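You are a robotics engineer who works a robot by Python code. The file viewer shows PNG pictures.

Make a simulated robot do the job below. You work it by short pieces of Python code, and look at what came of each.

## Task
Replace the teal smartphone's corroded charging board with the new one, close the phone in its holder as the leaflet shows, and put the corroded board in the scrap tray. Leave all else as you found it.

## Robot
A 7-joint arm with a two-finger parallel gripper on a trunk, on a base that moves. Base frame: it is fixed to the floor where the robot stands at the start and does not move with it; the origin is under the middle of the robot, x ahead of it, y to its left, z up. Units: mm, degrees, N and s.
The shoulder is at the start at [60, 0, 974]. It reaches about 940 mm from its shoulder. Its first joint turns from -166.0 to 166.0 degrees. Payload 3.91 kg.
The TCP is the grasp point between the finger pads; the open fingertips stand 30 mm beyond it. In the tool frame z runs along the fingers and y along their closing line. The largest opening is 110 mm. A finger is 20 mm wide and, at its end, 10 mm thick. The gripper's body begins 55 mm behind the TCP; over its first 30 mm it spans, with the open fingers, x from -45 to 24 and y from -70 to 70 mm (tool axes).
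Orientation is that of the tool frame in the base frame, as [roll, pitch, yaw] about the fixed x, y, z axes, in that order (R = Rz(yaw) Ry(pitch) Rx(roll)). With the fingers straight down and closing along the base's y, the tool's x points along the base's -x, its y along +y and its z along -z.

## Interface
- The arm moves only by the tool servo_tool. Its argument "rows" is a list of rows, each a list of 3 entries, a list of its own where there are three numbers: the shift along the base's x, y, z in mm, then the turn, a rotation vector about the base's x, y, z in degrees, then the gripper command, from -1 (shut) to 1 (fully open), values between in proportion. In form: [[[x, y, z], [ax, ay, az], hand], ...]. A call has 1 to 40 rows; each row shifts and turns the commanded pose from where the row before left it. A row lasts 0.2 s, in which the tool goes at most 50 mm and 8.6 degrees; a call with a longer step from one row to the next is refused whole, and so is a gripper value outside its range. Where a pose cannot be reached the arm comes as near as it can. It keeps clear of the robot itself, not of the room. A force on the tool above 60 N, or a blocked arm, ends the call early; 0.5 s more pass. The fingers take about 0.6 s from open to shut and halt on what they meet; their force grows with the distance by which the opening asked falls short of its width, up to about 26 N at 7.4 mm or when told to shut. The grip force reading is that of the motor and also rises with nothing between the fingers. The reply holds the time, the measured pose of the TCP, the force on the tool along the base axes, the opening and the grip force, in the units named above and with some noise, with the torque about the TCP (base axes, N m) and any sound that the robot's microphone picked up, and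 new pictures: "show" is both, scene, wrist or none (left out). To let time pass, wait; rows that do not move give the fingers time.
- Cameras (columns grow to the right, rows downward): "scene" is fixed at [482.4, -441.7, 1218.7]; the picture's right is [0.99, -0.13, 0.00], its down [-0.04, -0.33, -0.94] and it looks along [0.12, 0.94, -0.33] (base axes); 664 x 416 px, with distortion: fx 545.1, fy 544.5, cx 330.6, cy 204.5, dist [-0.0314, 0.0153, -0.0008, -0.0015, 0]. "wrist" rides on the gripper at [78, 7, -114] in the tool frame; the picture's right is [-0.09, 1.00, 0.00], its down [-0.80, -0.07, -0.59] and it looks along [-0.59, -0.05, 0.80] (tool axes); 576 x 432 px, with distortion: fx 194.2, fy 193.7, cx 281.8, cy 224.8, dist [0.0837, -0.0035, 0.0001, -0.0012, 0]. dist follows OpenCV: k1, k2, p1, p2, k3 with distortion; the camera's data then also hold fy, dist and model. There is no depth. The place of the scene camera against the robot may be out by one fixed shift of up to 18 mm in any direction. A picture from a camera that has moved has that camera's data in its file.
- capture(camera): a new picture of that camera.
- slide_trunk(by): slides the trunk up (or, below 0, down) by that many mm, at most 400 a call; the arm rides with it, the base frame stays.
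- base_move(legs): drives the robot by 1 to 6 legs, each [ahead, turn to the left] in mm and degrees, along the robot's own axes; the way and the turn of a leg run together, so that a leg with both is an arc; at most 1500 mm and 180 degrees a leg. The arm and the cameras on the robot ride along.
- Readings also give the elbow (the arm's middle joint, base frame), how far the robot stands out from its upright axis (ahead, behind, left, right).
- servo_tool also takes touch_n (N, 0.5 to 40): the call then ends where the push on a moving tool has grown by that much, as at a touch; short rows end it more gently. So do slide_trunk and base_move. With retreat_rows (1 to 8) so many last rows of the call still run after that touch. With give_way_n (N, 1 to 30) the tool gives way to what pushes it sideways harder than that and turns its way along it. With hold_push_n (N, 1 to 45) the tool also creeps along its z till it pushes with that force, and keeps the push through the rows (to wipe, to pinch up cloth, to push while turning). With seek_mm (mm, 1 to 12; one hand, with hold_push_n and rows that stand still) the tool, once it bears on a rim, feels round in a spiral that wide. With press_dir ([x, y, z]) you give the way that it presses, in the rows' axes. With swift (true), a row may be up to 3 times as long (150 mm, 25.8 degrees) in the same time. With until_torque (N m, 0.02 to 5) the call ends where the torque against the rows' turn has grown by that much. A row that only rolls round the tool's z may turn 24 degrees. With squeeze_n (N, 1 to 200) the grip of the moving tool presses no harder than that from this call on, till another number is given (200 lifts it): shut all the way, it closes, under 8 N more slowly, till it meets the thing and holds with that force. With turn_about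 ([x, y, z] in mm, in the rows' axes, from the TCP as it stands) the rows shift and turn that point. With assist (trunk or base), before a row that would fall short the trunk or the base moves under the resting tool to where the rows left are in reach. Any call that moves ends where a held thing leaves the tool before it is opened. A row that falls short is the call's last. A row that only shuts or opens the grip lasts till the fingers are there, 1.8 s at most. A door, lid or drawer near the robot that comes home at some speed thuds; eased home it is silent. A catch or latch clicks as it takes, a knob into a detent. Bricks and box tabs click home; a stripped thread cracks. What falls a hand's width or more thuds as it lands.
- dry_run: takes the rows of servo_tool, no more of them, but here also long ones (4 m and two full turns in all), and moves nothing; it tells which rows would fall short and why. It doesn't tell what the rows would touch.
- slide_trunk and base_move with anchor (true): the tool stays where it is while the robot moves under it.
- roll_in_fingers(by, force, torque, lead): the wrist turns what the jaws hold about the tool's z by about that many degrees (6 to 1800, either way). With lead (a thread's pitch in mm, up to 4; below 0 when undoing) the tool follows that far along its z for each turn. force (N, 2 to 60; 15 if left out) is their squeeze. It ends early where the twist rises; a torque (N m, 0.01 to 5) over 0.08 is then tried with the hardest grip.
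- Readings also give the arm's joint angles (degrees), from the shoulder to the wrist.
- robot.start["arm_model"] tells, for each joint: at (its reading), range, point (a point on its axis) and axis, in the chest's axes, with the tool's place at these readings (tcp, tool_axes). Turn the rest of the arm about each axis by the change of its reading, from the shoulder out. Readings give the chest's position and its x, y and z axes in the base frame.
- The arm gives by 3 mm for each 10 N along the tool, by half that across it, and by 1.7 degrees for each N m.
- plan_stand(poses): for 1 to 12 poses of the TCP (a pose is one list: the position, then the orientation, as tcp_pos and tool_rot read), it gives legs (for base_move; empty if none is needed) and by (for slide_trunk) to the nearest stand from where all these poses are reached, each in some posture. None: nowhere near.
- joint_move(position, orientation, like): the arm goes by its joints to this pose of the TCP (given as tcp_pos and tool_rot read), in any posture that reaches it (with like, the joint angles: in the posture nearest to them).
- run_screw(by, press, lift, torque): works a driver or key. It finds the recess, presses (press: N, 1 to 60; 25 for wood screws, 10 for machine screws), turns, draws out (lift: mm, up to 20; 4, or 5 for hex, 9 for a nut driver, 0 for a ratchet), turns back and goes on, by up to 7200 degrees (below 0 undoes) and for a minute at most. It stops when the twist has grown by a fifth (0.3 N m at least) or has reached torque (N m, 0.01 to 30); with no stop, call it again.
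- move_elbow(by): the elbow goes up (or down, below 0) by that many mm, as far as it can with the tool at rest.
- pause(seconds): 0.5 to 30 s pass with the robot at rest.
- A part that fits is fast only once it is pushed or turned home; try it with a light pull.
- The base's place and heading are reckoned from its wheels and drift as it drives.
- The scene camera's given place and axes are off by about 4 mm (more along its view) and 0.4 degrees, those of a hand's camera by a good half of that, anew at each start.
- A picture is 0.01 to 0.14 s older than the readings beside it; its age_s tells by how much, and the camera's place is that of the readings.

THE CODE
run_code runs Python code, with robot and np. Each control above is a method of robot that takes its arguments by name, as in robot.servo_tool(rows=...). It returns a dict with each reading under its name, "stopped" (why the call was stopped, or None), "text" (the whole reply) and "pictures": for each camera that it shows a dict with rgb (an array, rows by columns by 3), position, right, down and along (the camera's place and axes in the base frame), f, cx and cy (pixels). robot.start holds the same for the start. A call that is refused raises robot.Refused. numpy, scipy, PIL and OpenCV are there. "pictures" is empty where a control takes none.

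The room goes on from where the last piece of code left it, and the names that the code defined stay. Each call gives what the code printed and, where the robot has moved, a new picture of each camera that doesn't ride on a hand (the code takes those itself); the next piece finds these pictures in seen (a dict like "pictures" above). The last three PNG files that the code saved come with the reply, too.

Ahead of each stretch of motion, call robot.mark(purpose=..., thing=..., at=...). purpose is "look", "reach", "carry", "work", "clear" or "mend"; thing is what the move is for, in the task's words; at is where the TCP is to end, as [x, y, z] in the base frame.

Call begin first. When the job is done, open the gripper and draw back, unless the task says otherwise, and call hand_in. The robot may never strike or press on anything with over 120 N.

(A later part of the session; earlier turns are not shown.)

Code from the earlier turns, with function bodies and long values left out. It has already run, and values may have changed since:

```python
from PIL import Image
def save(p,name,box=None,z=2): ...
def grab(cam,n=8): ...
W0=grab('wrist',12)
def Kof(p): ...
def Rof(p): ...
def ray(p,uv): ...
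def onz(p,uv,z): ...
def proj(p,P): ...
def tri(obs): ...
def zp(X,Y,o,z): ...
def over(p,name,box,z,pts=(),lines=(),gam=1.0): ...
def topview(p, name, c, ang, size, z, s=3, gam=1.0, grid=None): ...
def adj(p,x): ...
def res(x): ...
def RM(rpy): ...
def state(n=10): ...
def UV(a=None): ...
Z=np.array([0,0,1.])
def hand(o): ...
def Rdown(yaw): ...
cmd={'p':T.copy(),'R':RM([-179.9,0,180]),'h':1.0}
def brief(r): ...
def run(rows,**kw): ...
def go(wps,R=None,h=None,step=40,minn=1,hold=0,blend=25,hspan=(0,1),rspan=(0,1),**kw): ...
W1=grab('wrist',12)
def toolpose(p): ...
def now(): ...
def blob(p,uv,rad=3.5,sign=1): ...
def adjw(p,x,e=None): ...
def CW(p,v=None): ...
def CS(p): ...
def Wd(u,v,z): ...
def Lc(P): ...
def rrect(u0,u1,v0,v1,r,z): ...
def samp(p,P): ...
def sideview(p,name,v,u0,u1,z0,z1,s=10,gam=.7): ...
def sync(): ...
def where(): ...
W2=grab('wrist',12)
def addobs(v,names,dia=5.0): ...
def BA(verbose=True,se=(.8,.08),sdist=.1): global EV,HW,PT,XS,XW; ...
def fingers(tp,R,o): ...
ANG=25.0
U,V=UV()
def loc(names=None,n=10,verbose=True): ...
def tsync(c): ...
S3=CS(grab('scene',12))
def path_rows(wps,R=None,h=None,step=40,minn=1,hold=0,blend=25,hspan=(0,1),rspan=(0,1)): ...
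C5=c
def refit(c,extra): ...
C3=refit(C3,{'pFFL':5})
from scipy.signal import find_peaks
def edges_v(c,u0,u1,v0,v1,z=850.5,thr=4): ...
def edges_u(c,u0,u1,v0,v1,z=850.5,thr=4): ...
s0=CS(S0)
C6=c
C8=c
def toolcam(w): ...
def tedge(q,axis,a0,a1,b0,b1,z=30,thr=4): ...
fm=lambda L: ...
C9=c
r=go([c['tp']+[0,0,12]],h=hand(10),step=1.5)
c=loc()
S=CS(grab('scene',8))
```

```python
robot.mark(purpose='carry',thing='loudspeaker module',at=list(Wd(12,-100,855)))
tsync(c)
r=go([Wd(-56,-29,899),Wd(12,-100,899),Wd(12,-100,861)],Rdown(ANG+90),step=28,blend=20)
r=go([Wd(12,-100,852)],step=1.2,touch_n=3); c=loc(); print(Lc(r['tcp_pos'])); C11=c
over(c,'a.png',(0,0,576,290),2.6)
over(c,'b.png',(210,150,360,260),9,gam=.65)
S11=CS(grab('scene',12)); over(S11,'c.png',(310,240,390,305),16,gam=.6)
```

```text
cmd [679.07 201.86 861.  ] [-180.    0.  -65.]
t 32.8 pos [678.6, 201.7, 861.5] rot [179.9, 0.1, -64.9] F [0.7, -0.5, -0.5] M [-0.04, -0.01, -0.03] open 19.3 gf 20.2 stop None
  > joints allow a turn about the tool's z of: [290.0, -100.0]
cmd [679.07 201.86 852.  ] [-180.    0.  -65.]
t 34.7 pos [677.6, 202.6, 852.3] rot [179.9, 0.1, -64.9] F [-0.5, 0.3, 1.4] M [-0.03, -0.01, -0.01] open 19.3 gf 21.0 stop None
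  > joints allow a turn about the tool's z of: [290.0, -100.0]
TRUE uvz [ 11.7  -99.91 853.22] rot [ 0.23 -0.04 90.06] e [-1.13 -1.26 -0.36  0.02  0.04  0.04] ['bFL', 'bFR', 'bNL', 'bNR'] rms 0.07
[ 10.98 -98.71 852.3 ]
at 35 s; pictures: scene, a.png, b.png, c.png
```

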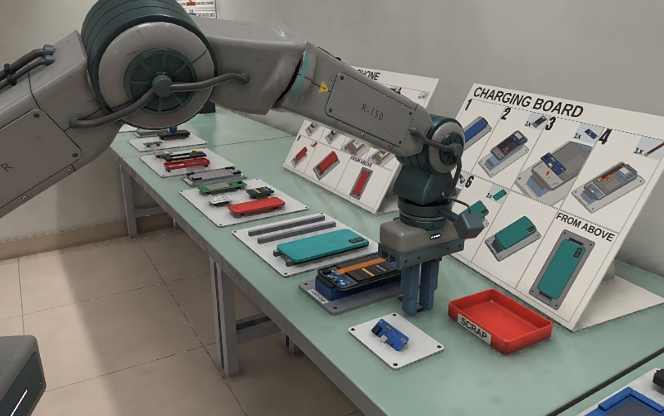

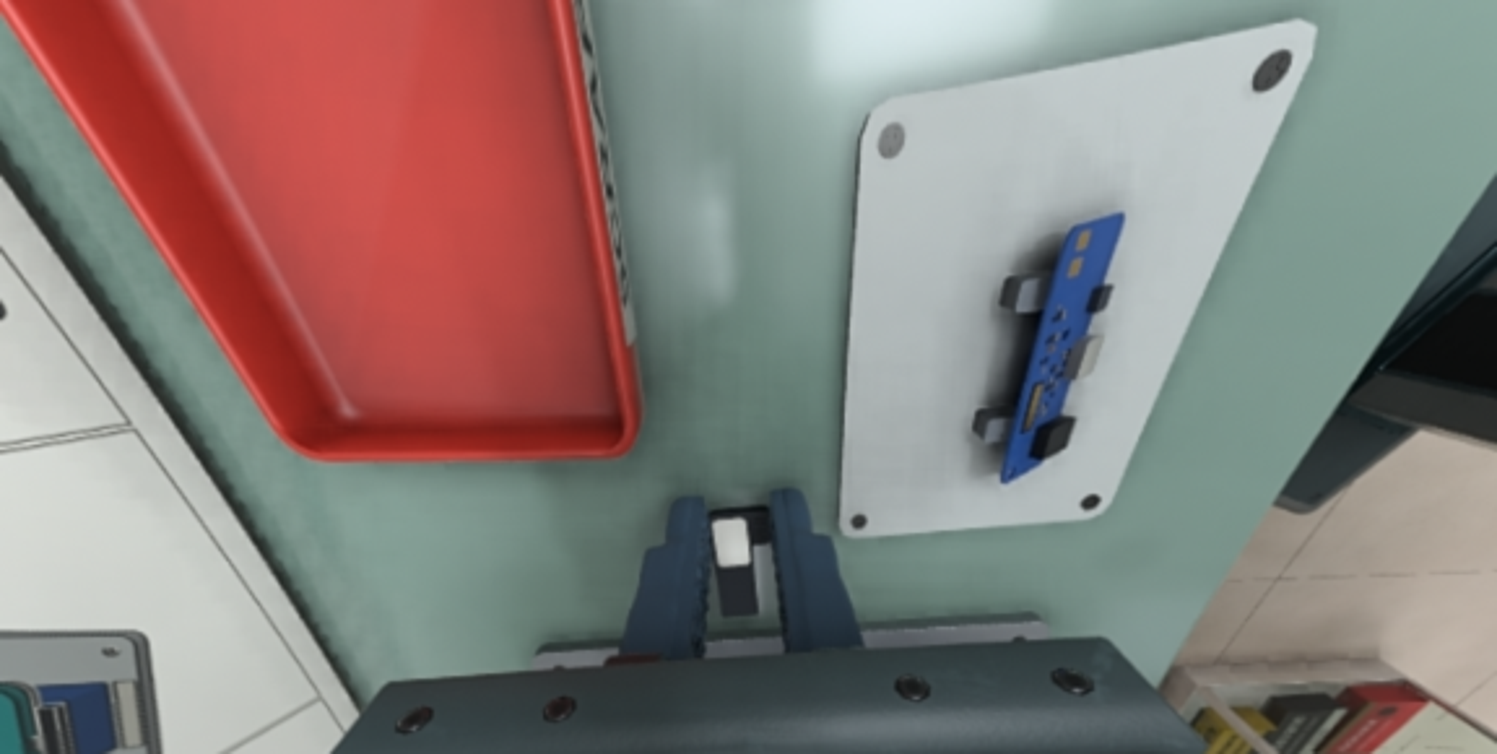

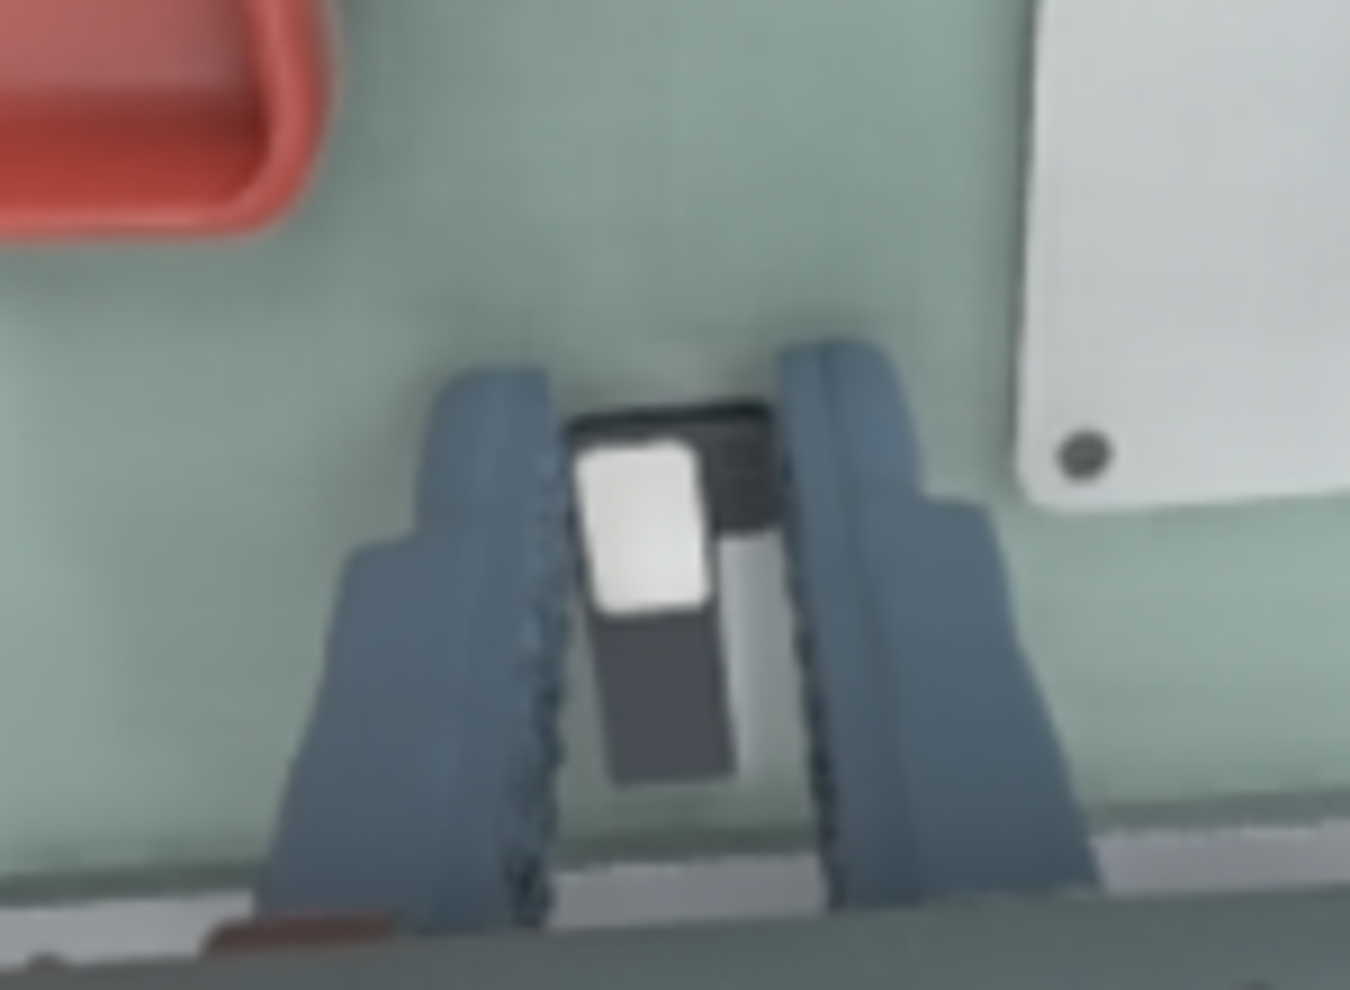

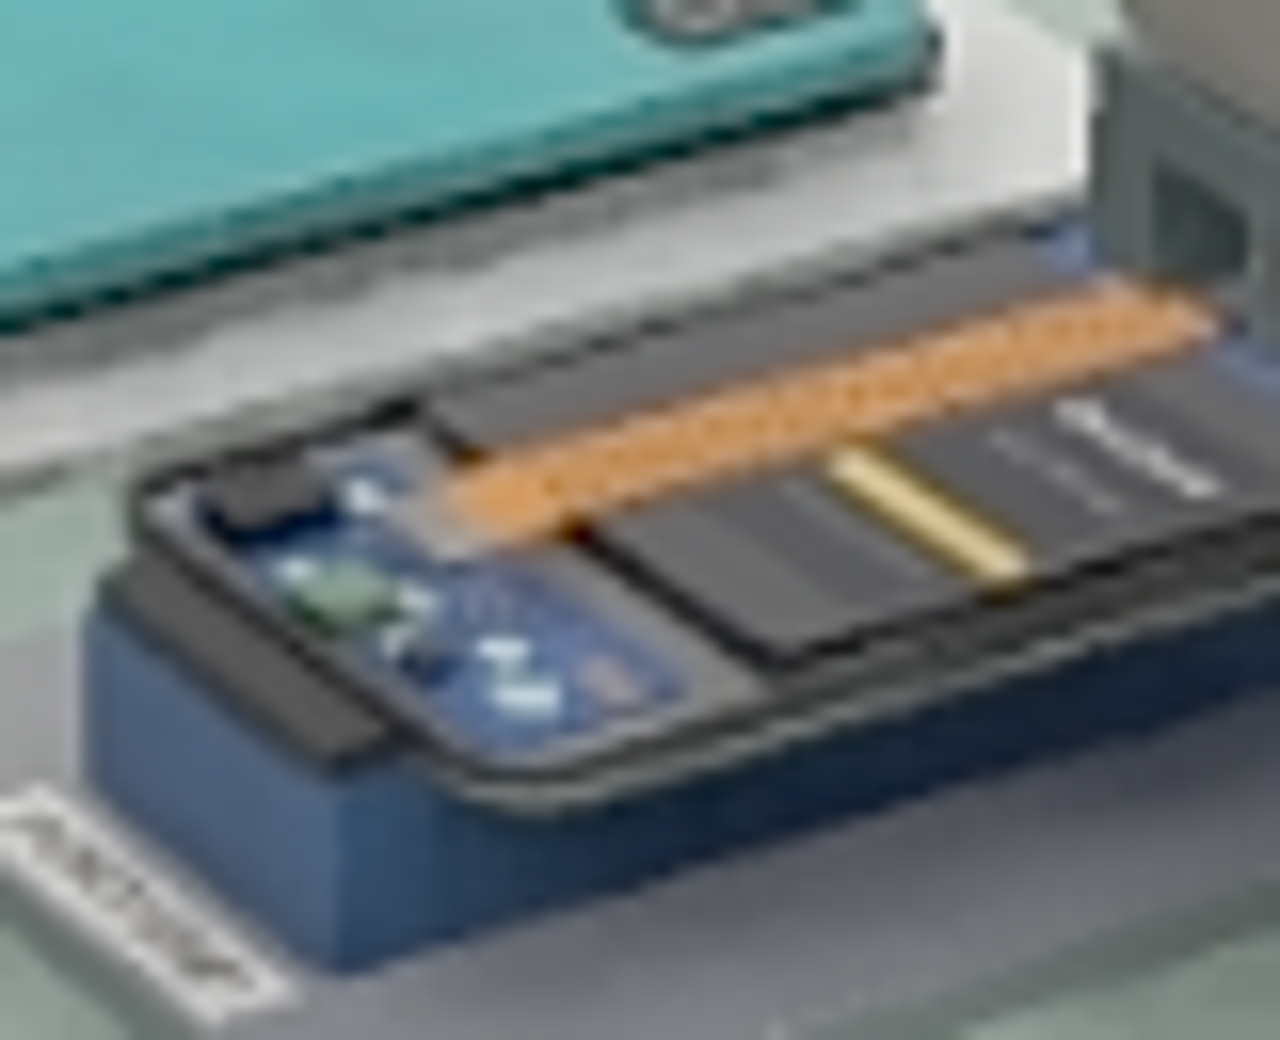

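```python
r=robot.pause(seconds=.8);brief(r)
over(S11,'c.png',(385,280,450,330),20,gam=.6,lines=fingers(c['tp'],c['R'],19.3))
for z in np.arange(825,816,-.5): print(z,samp(s0,[Wd(u,Lc(PT['bNR'])[1]-6,z) for u in np.arange(-90,-30,.5)]).mean(0).round(0))
```

```text
t 35.5 pos [677.6, 202.6, 852.2] rot [179.9, 0.1, -64.9] F [-0.5, 0.9, 1.0] M [0.0, -0.01, -0.02] open 19.3 gf 20.1 stop None
  > mean force: [-0.43, -0.18, 1.54]
825.0 [217. 218. 215.]
824.5 [220. 221. 218.]
824.0 [216. 217. 213.]
823.5 [198. 200. 196.]
823.0 [169. 171. 167.]
822.5 [135. 137. 133.]
822.0 [106. 110. 105.]
821.5 [90. 94. 89.]
821.0 [85. 90. 85.]
820.5 [87. 93. 88.]
820.0 [ 92. 100.  93.]
819.5 [ 98. 108. 101.]
819.0 [105. 117. 109.]
818.5 [113. 127. 118.]
818.0 [120. 135. 126.]
817.5 [124. 141. 131.]
817.0 [126. 144. 133.]
816.5 [126. 145. 134.]
at 36 s; pictures: scene, c.png
```

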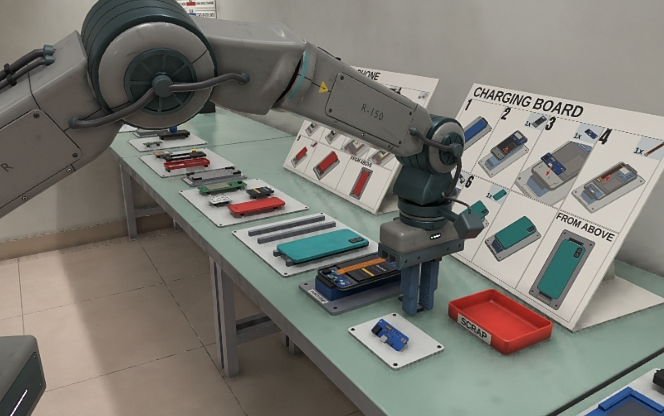

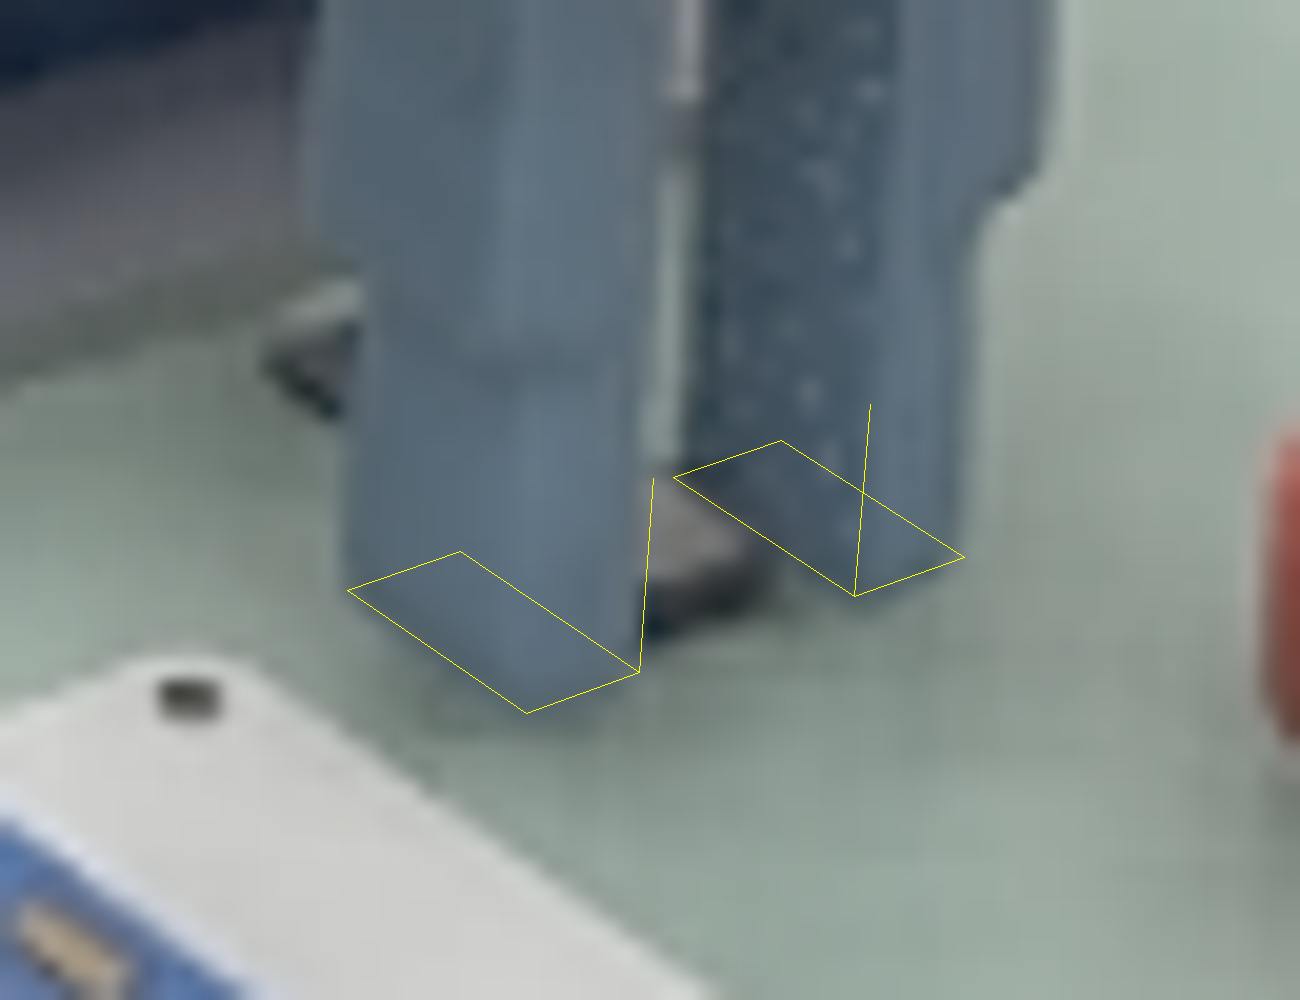

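```python
Cspk_park=C11
robot.mark(purpose='clear',thing='loudspeaker module',at=list(Wd(12,-100,895)))
tsync(c); cmd['p'][2]-=.4
r=run([[[0,0,0],[0,0,0],hand(27)]]); C12=loc()
robot.mark(purpose='reach',thing='flex cable',at=list(Wd(-7,8,881.5)))
r=go([Wd(12,-100,904),Wd(-7,8,904),Wd(-7,8,888)],Rdown(ANG),hand(21),step=30,rspan=(.1,.95),hspan=(.3,1),blend=22); c=loc(); print(Lc(r['tcp_pos'])); C13=c
over(c,'a.png',(0,0,576,290),2.6)
topview(c,'b.png',Wd(-50,0,0),ANG,(84,64),846.8,15,grid=5,gam=.7)
S13=CS(grab('scene',12));over(S13,'c.png',(385,280,450,330),20,gam=.6)
```

```text
cmd [678.76 201.81 852.82] [179.88   0.17 -64.94]
t 36.2 pos [677.0, 202.7, 851.1] rot [179.8, 0.1, -64.9] F [0.4, 0.2, -0.2] M [0.0, -0.01, 0.0] open 27.5 gf 0.0 stop None
  > mean force: [-0.23, 0.03, 0.89]
  > joints allow a turn about the tool's z of: [290.0, -100.0]
TRUE uvz [ 11.78 -99.76 852.29] rot [ 0.3   0.   90.06] e [ 0.07 -1.16 -0.35 -0.01  0.02  0.13] ['bFL', 'bFR', 'bNL', 'bNR'] rms 0.07
cmd [616.21 291.71 888.  ] [ 180.    0. -155.]
t 40.8 pos [615.7, 292.1, 887.3] rot [179.9, 0.0, -154.8] F [-0.7, -0.3, 0.7] M [-0.04, 0.03, 0.05] open 21.2 gf 0.0 stop None
  > joints allow a turn about the tool's z of: [190.0, -200.0]
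TRUE uvz [ -6.54   8.36 888.06] rot [ 0.09 -0.1   0.17] e [-1.51 -1.07  0.66 -0.02 -0.02  0.02] ['bFL', 'bFR', 'bNL', 'fNL', 'fNR', 'pFFL', 'pNR'] rms 0.03
[ -7.29   8.57 887.3 ]
at 41 s; pictures: scene, a.png, b.png, c.png
```

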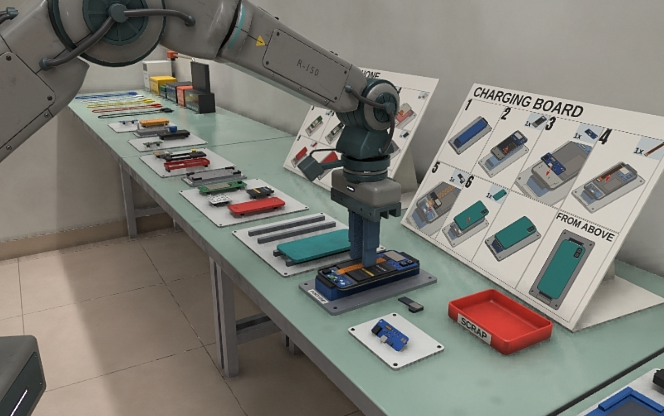

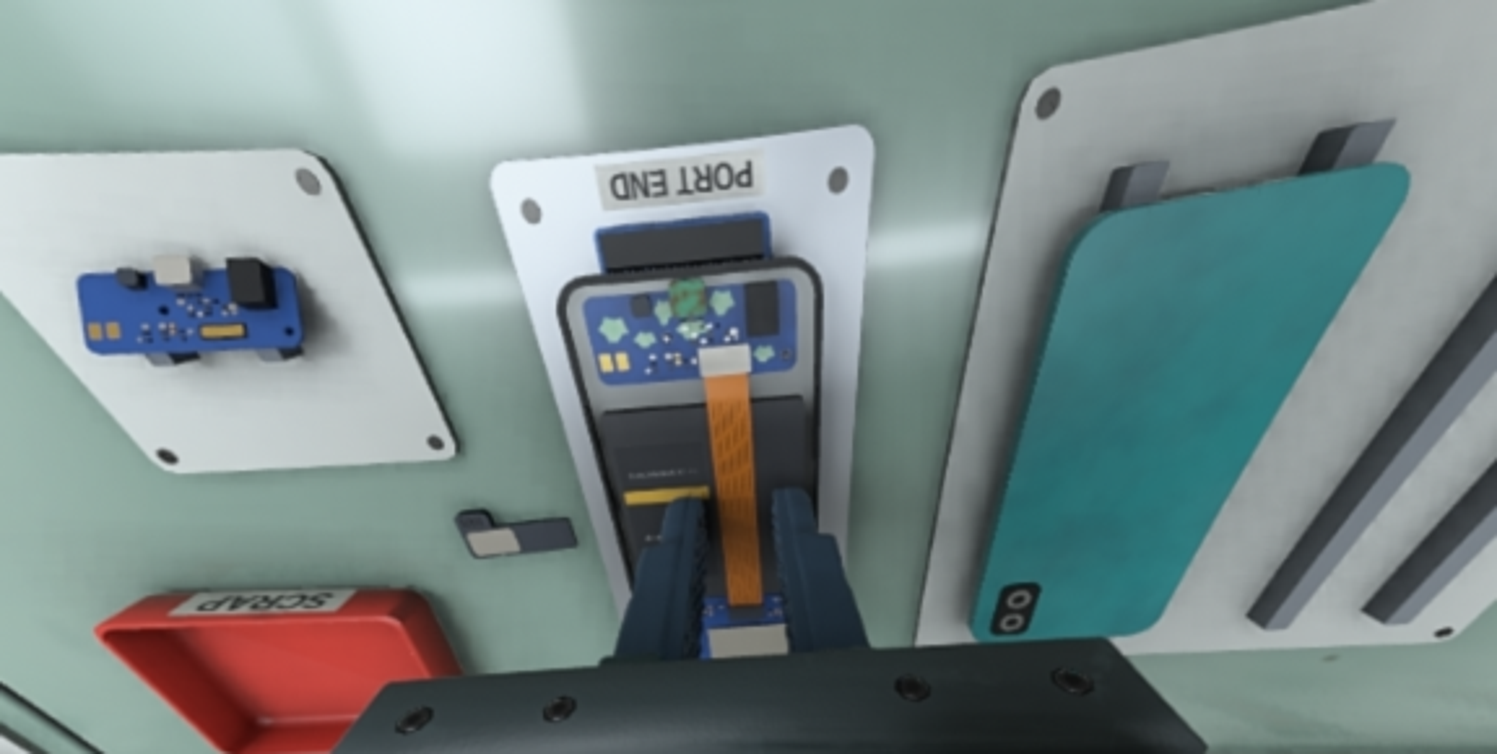

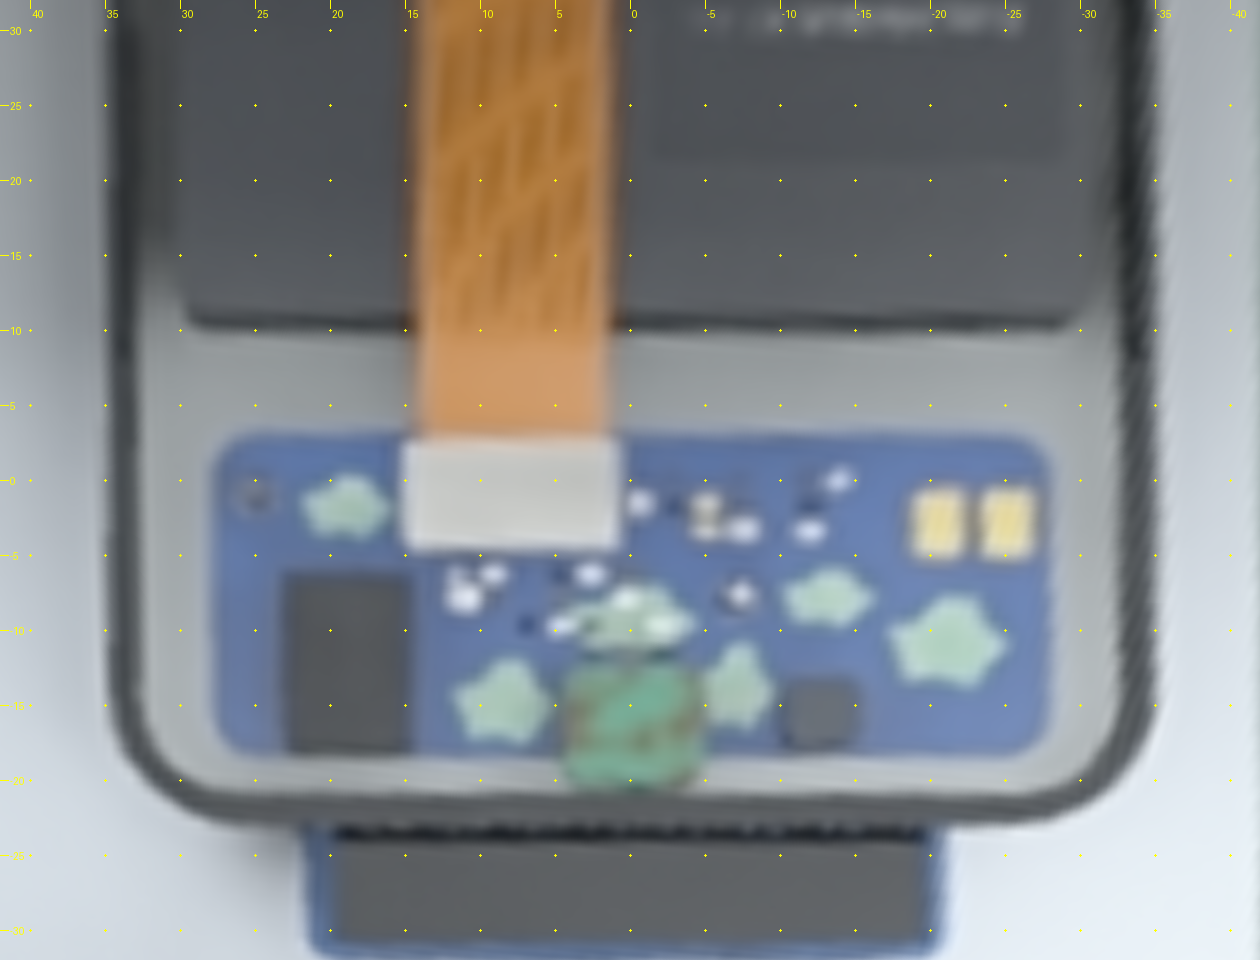

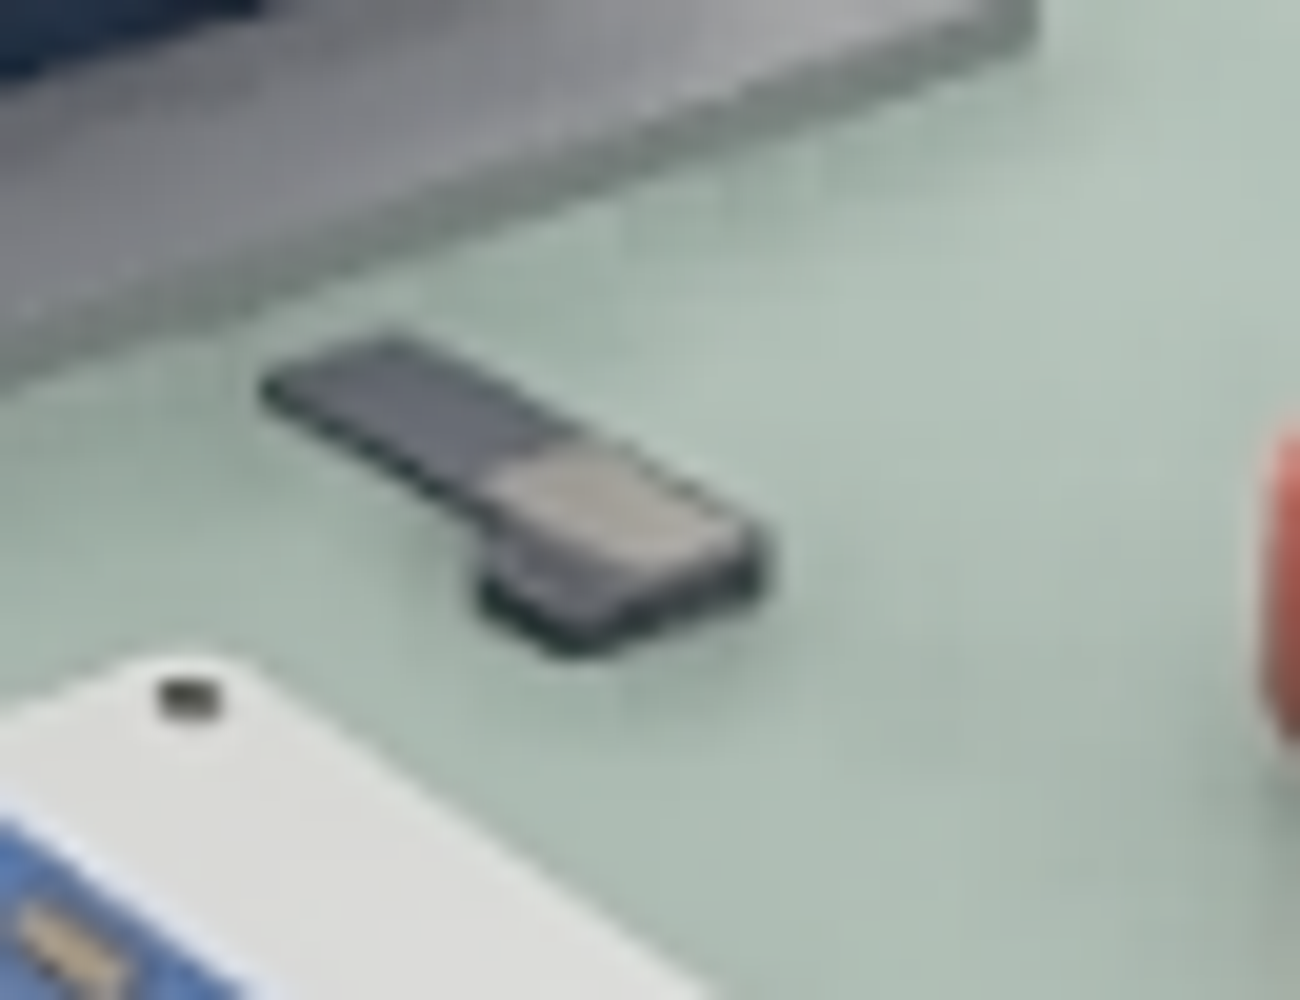

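```python
tsync(c)
r=go([Wd(-7,8,884),Wd(-7,8,879)],Rdown(ANG),step=1.0,blend=2,touch_n=3.0); c=loc(); print(Lc(r['tcp_pos'])); C14=c
tsync(c)
dv=np.clip(8-Lc(c['tp'])[1],-1,1)
r=run([[list(dv*V-.6*Z),[0,0,0],-1]]+[[[0,0,0],[0,0,0],-1]]*5,squeeze_n=14); c=loc(); print(Lc(r['tcp_pos'])); C15=c
over(c,'b.png',(200,90,360,260),6.5,gam=.65)
```

```text
cmd [616.21 291.71 879.  ] [-180.    0. -155.]
t 43.2 pos [614.4, 292.8, 879.9] rot [-180.0, 0.0, -155.4] F [-1.4, -0.5, 0.4] M [-0.02, -0.03, 0.0] open 21.2 gf 0.7 stop stopped in row 10: the force on the tool changed by as much as was asked; the commanded pose now lies on the row's line, as far along as the tool got
  > joints allow a turn about the tool's z of: [190.0, -200.0]
  > stopped in row 10: the force on the tool changed by as much as was asked; the commanded pose now lies on the row's line, as far along as the tool got
TRUE uvz [ -8.47   8.67 881.62] rot [ 0.05 -0.06 -0.34] e [-0.1  -0.53  0.57 -0.03 -0.03  0.04] ['bFL', 'bFR', 'bNL', 'fNL', 'fNR', 'pNR'] rms 0.04
[ -8.18   9.75 879.9 ]
cmd [614.88 291.09 881.02] [ 179.95    0.06 -155.34]
t 45.0 pos [615.2, 291.8, 881.6] rot [-180.0, 0.0, -155.2] F [0.5, 0.0, 0.8] M [-0.02, 0.0, 0.01] open 11.4 gf 12.0 stop None
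  > mean force: [0.05, -0.17, 0.38]
  > joints allow a turn about the tool's z of: [190.0, -200.0]
TRUE uvz [ -7.49   8.01 881.55] rot [-0.06  0.08 -0.19] e [-0.26 -0.47  0.78 -0.01 -0.03 -0.06] ['bFL', 'bFR', 'bNL', 'fNL', 'fNR', 'pNR'] rms 0.05
[ -7.87   8.51 881.6 ]
at 45 s; pictures: scene, b.png
```

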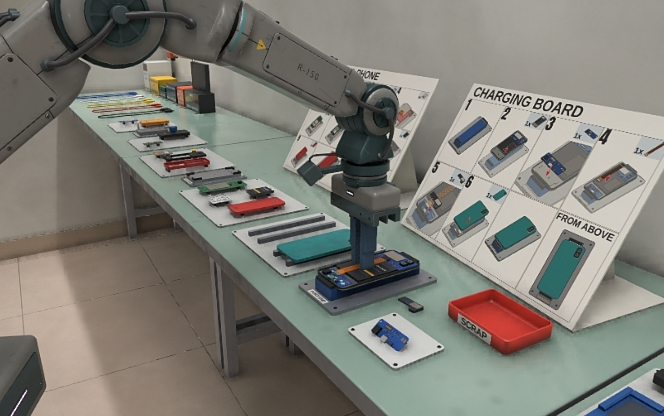

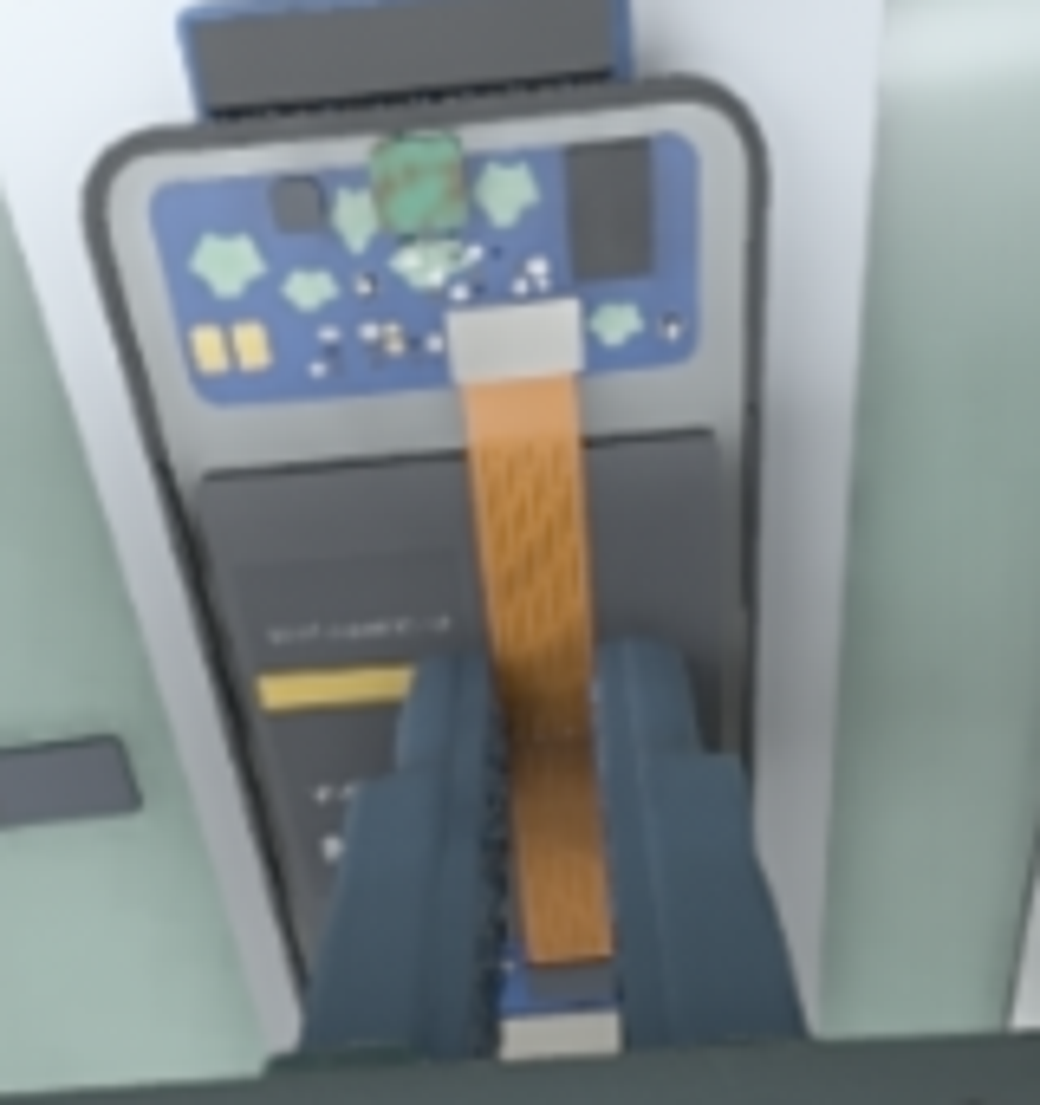

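```python
Cflex=C15
robot.mark(purpose='work',thing='flex cable',at=list(Wd(-7.5,8,892)))
tsync(c)
r=go([c['tp']+[0,0,10]],step=1.25); c=loc(); print(Lc(r['tcp_pos'])); C16=c
over(c,'b.png',(200,90,360,260),6.5,gam=.65)
S=CS(grab('scene',8)); over(S,'c.png',(310,235,420,305),12,gam=.6)
```

```text
cmd [615.76 291.51 891.55] [-179.94   -0.08 -155.19]
t 45.9 pos [615.2, 292.2, 884.9] rot [-180.0, 0.0, -155.2] F [-0.2, 0.6, 0.4] M [-0.03, 0.02, 0.0] open 0.0 gf 1.8 stop stopped in row 4: the held thing left the tool; the commanded pose is now the measured one
  > joints allow a turn about the tool's z of: [190.0, -200.0]
  > stopped in row 4: the held thing left the tool; the commanded pose is now the measured one
TRUE uvz [ -6.72   7.92 885.78] rot [-0.06  0.01 -0.21] e [-0.18 -1.16  2.07 -0.03 -0.07 -0.02] ['bFL', 'bFR', 'bNL', 'fNL', 'fNR', 'pFFL', 'pNR'] rms 0.06
[ -7.7    8.87 884.9 ]
at 46 s; pictures: scene, b.png, c.png
```

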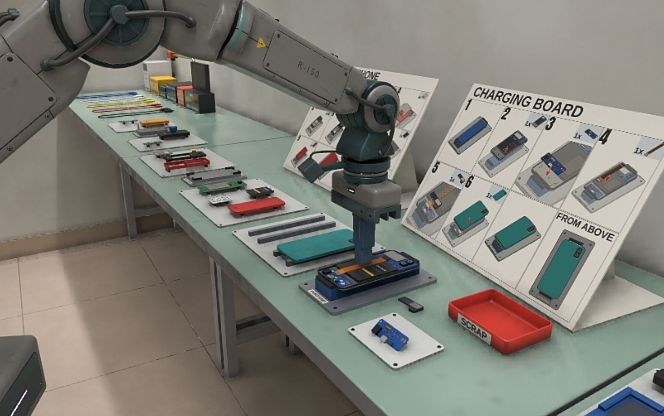

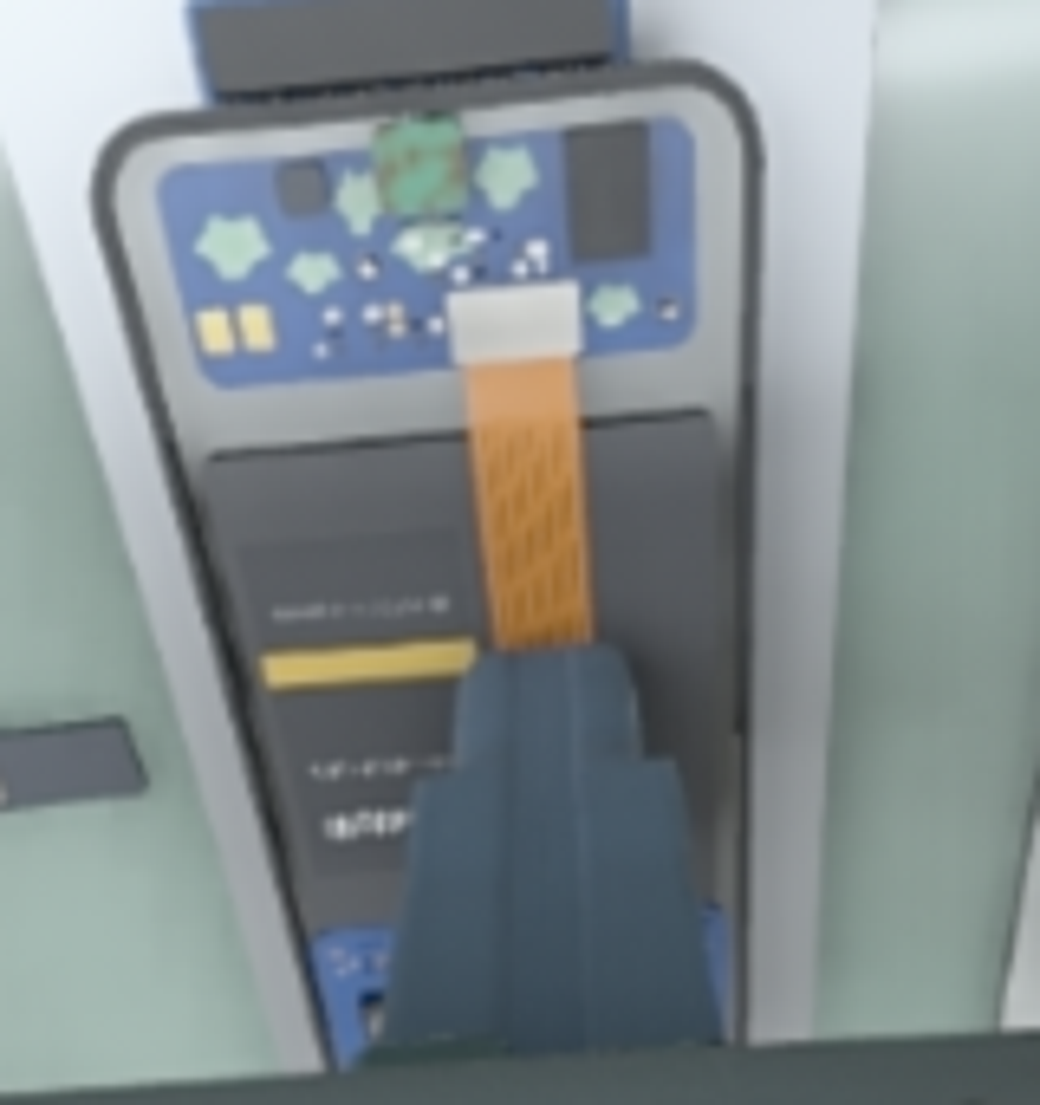

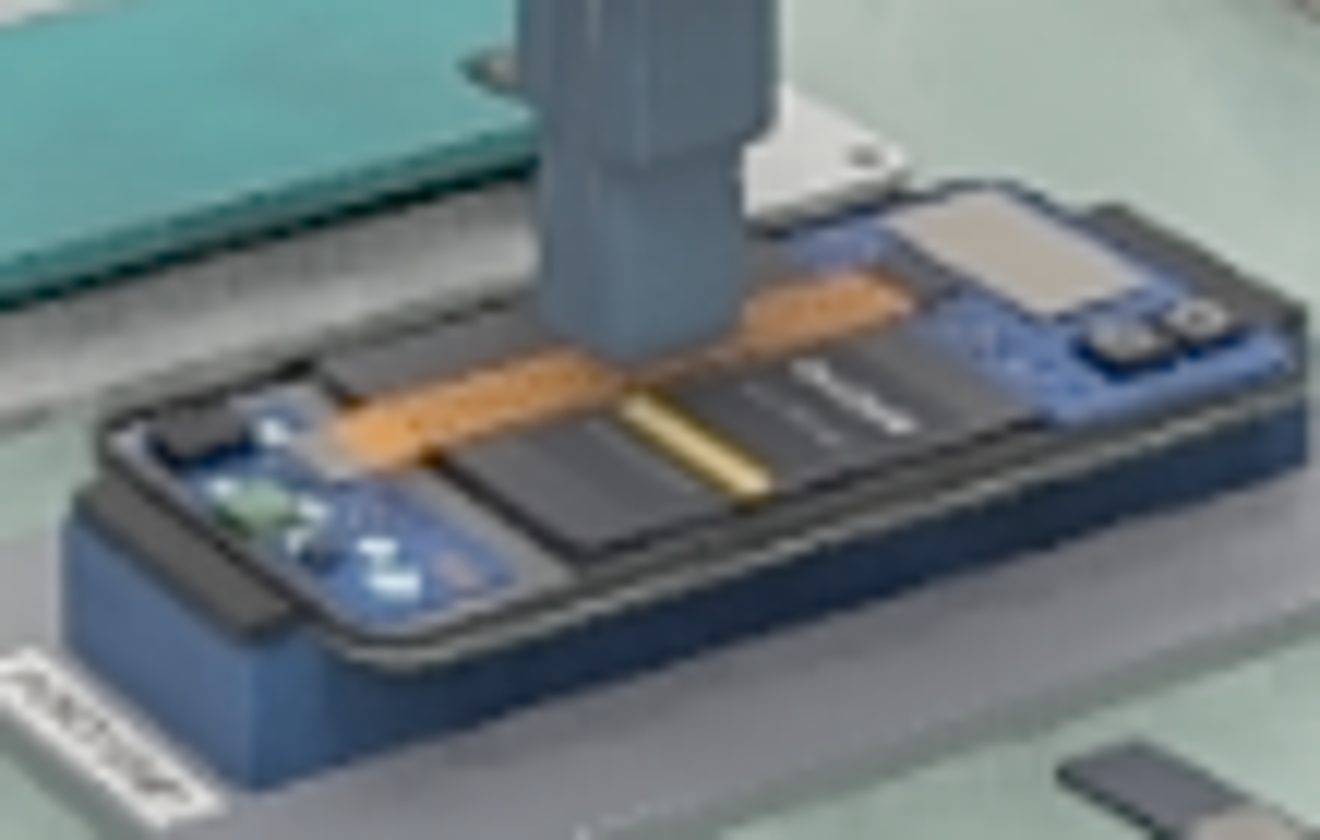

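```python
robot.mark(purpose='mend',thing='flex cable',at=list(Wd(-7,8,881.5)))
tsync(c)
r=run([[[0,0,-.5],[0,0,0],hand(19)],[[0,0,-1],[0,0,0],hand(19)]],squeeze_n=200)
r=go([Wd(-7,8,880.2)],step=1.2,hold=3); c=loc(); print(Lc(r['tcp_pos']))
```

```text
cmd [616.49 291.76 884.28] [-179.94   -0.01 -155.21]
t 46.9 pos [616.7, 293.2, 882.9] rot [-180.0, 0.0, -155.2] F [-0.2, 0.3, -0.9] M [0.02, -0.01, -0.01] open 19.1 gf 0.1 stop None
  > joints allow a turn about the tool's z of: [190.0, -200.0]
cmd [616.21 291.71 880.2 ] [-179.94   -0.01 -155.21]
t 48.4 pos [616.0, 292.9, 881.1] rot [-180.0, 0.1, -155.2] F [0.8, 0.1, 2.3] M [0.03, -0.01, -0.01] open 19.0 gf 0.0 stop None
  > mean force: [0.04, 0.56, 2.1]
  > joints allow a turn about the tool's z of: [190.0, -200.0]
TRUE uvz [ -7.53   8.89 881.61] rot [-0.04 -0.04 -0.19] e [ 0.42 -0.36  0.92  0.01  0.03 -0.04] ['bFL', 'bFR', 'bNL', 'fNL', 'fNR', 'pNR'] rms 0.05
[ -6.68   9.17 881.1 ]
at 48 s; pictures: scene
```

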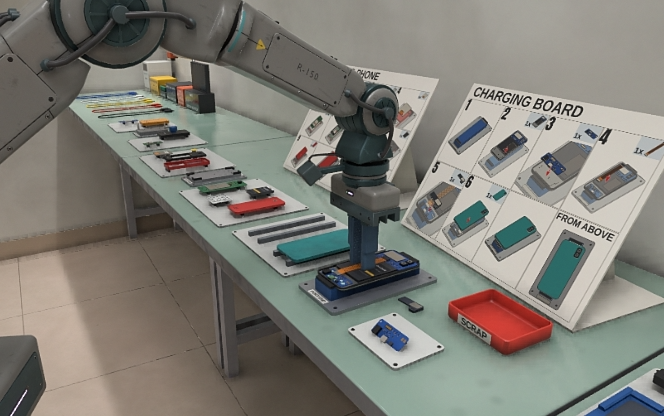

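```python
r=run([[list(-.7*V-.8*Z),[0,0,0],hand(2)]]+[[[0,0,0],[0,0,0],hand(2)]]*4); c=loc(); print(Lc(r['tcp_pos'])); C17=c
```

```text
cmd [616.5  291.07 879.4 ] [-179.94   -0.01 -155.21]
t 49.5 pos [616.8, 291.4, 881.6] rot [-180.0, 0.1, -155.2] F [-0.8, -0.4, 4.9] M [0.03, 0.01, 0.05] open 0.1 gf 20.0 stop None
  > mean force: [-0.55, -0.22, 5.46]
  > joints allow a turn about the tool's z of: [190.0, -200.0]
TRUE uvz [ -7.4    7.36 881.93] rot [-0.04 -0.12 -0.2 ] e [ 0.04 -1.34 -0.05 -0.03 -0.    0.03] ['bFL', 'bFR', 'bNL', 'fNL', 'fNR', 'pNR'] rms 0.03
[ -6.59   7.47 881.6 ]
at 50 s; pictures: scene
```

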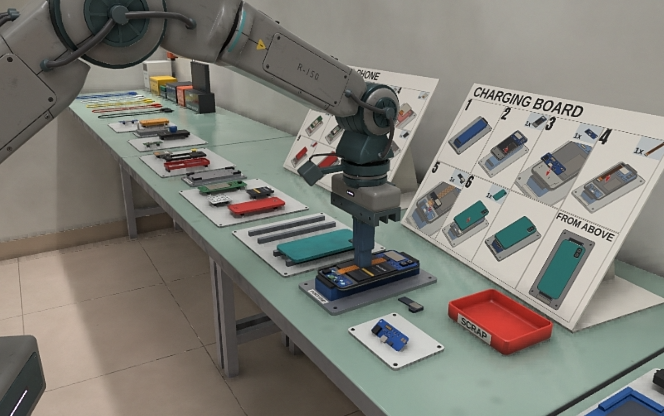

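```python
ims=[topview(q,None,Wd(36,8,0),ANG,(56,30),849,12,gam=.6) for q in(C3,C6,C9,S3)]
I=np.vstack([np.hstack(ims[:2]),np.hstack(ims[2:])]); Image.fromarray(I).save('a.png')
fm=lambda L:' '.join('%.1f(%d)'%x for x in L)
for nm,a in [('flex 20',(18,24,-5,38)),('flex 31',(30,32,-5,38)),('conn',(35,39,-5,38)),('gap',(41.8,42.8,-36,38)),('shield',(46,50,-12,38))]:
    print(nm)
    for n2,q in(('C3',C3),('C6',C6),('C9',C9),('C13',C13),('S',S3)): print('  ',n2,fm(edges_v(q,*a,z=849)))
for nm,a in [('v8',(20,50,5,11)),('v22',(20,50,19,24)),('v-3',(20,50,-5,-1))]:
    print(nm)
    for n2,q in(('C3',C3),('C6',C6),('C9',C9),('C13',C13),('S',S3)): print('  ',n2,fm(edges_u(q,*a,z=849)))
for q in(C3,C6,C9,C13): print(Lc(q['position']))
over(C9,'b.png',(135,195,235,262),14,gam=.6)
over(C13,'c.png',(255,205,315,260),18,gam=.6)
```

```text
flex 20
   C3 1.0(49) 13.5(-45) 29.9(-38) 32.8(19) 34.4(-10) 35.6(4) 36.5(-7)
   C6 2.7(30) 7.7(-4) 10.1(5) 15.5(-31) 30.5(-22) 33.3(43)
   C9 2.8(32) 9.2(-4) 10.6(5) 15.6(-28) 30.5(-28) 33.2(43) 35.5(-25)
   C13 1.7(28) 6.9(-5) 8.3(4) 14.1(-26) 20.1(9) 24.0(-4) 28.1(5) 29.9(-4)
   S 3.1(20) 17.2(-17) 30.5(-11)
flex 31
   C3 1.0(54) 2.4(-22) 6.1(8) 7.6(-9) 10.4(-5) 13.6(-49) 16.6(15) 20.5(5) 26.5(4) 28.8(-7) 31.9(-26) 34.3(-11) 35.6(6) 36.6(-8)
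   C6 -2.8(-4) 2.7(37) 6.6(5) 8.1(-6) 10.3(6) 15.6(-29) 27.4(6) 30.1(-26) 33.3(42)
   C9 -3.2(-5) 2.4(39) 5.6(-9) 7.3(7) 9.5(-10) 11.1(8) 15.6(-26) 29.8(-25) 33.3(50) 35.6(-40)
   C13 1.4(31) 5.1(-4) 6.2(4) 7.4(-4) 9.0(4) 14.1(-30) 20.6(-7) 22.3(7)
   S 3.5(21) 8.2(-8) 16.5(-17) 22.2(5) 28.6(-13)
conn
   C3 -3.6(-20) -0.4(-14) 13.2(-32) 14.7(21) 19.9(19) 21.5(-11) 22.7(6) 24.2(9) 25.5(-8) 26.9(5) 29.8(-9) 33.0(-30) 36.5(-4)
   C6 1.0(-19) 2.9(13) 17.0(8) 20.2(-6) 22.3(9) 30.4(-32) 33.3(41)
   C9 -3.1(5) 1.1(-17) 3.0(16) 17.1(10) 22.4(7) 30.4(-39) 33.1(48) 35.5(-30)
   C13 -2.7(8) 0.4(-12) 14.7(10) 18.3(8) 21.2(-13) 22.9(4) 25.5(-4) 30.3(5)
   S 1.8(-12) 4.9(14) 11.4(-5) 17.8(9) 24.5(5) 28.5(-17)
gap
   C3 -32.3(-76) -29.4(45) -24.0(-24) -13.9(24) -1.6(-6) 12.4(-5) 17.7(4) 19.1(-4) 21.3(5) 33.0(-35) 36.4(-7)
   C6 -32.0(31) -26.9(-7) -17.1(8) 2.1(-8) 18.2(-4) 20.0(7) 30.7(-34) 33.5(42)
   C9 -34.8(7) -32.0(30) -26.3(-6) -24.1(-4) -17.1(7) 1.7(-7) 17.8(-9) 19.8(9) 30.4(-30) 33.3(47) 35.8(-41)
   C13 -25.3(-5) -14.1(-7) -9.8(27) 0.5(-8) 16.0(6) 17.7(-7) 20.2(8) 21.7(-19) 23.6(4) 31.3(4)
   S -32.3(16) -27.9(-16) -25.3(10) -23.3(-4) -17.6(10) 3.4(-17) 6.5(17) 8.8(-4) 20.0(8) 28.8(-19) 33.1(25)
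shield
   C3 -7.9(34) 6.7(-20)
   C6 -9.2(-14) -7.3(31) 27.5(-21) 30.4(-34) 33.3(44)
   C9 -8.9(-16) -7.4(44) 27.7(-23) 30.6(-36) 33.2(49) 35.5(-37)
   C13 -10.6(22) -8.5(30) 22.4(-52) 24.6(7) 26.4(-4)
   S -10.7(-13) -7.6(19) -2.8(-6) -0.5(5) 3.5(4) 5.6(-4) 12.6(6) 14.9(-4) 19.0(-5) 24.6(5) 28.5(-30) 33.1(19)
v8
   C3 33.8(-38) 43.0(-14) 45.0(33) 47.2(-17)
   C6 34.6(-43) 42.3(7) 44.4(-13) 46.0(50)
   C9 34.6(-43) 42.3(8) 44.5(-18) 46.1(55)
   C13 34.8(-22) 42.1(4) 44.3(-7) 46.3(51)
   S 23.4(-4) 32.5(9) 35.4(-27) 43.0(-5) 46.9(25)
v22
   C3 29.7(10) 32.1(14) 33.6(-19) 35.1(5) 38.0(14) 39.8(-17) 43.4(-25)
   C6 31.2(20) 34.6(-9) 36.2(10) 38.9(4) 41.4(-10) 44.3(-15) 46.0(44)
   C9 31.2(21) 33.2(7) 34.6(-13) 36.2(10) 38.9(5) 41.3(-11) 44.3(-17) 46.0(49)
   C13 30.3(-4) 32.7(11) 34.5(-10) 37.4(6) 41.2(-7) 46.1(38) 48.0(-5)
   S 30.7(6) 39.3(4) 43.9(-11) 47.1(29)
v-3
   C3 29.7(15) 33.9(-6) 35.4(9) 43.0(-15) 45.0(35)
   C6 29.9(-14) 31.3(21) 34.7(9) 36.3(-5) 44.4(-20) 46.0(54)
   C9 30.1(-12) 31.5(20) 34.4(10) 36.2(-5) 44.6(-20) 46.1(57)
   C13 31.0(11) 34.8(9) 36.5(-6) 46.7(44) 48.6(-5)
   S 21.2(5) 30.0(7) 44.0(-14) 46.9(33)
[-78.2  139.98 974.92]
[ -64.79 -103.66  998.11]
[ -63.97 -104.69  992.87]
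[-84.93  12.79 999.18]
at 50 s; pictures: a.png, b.png, c.png
```

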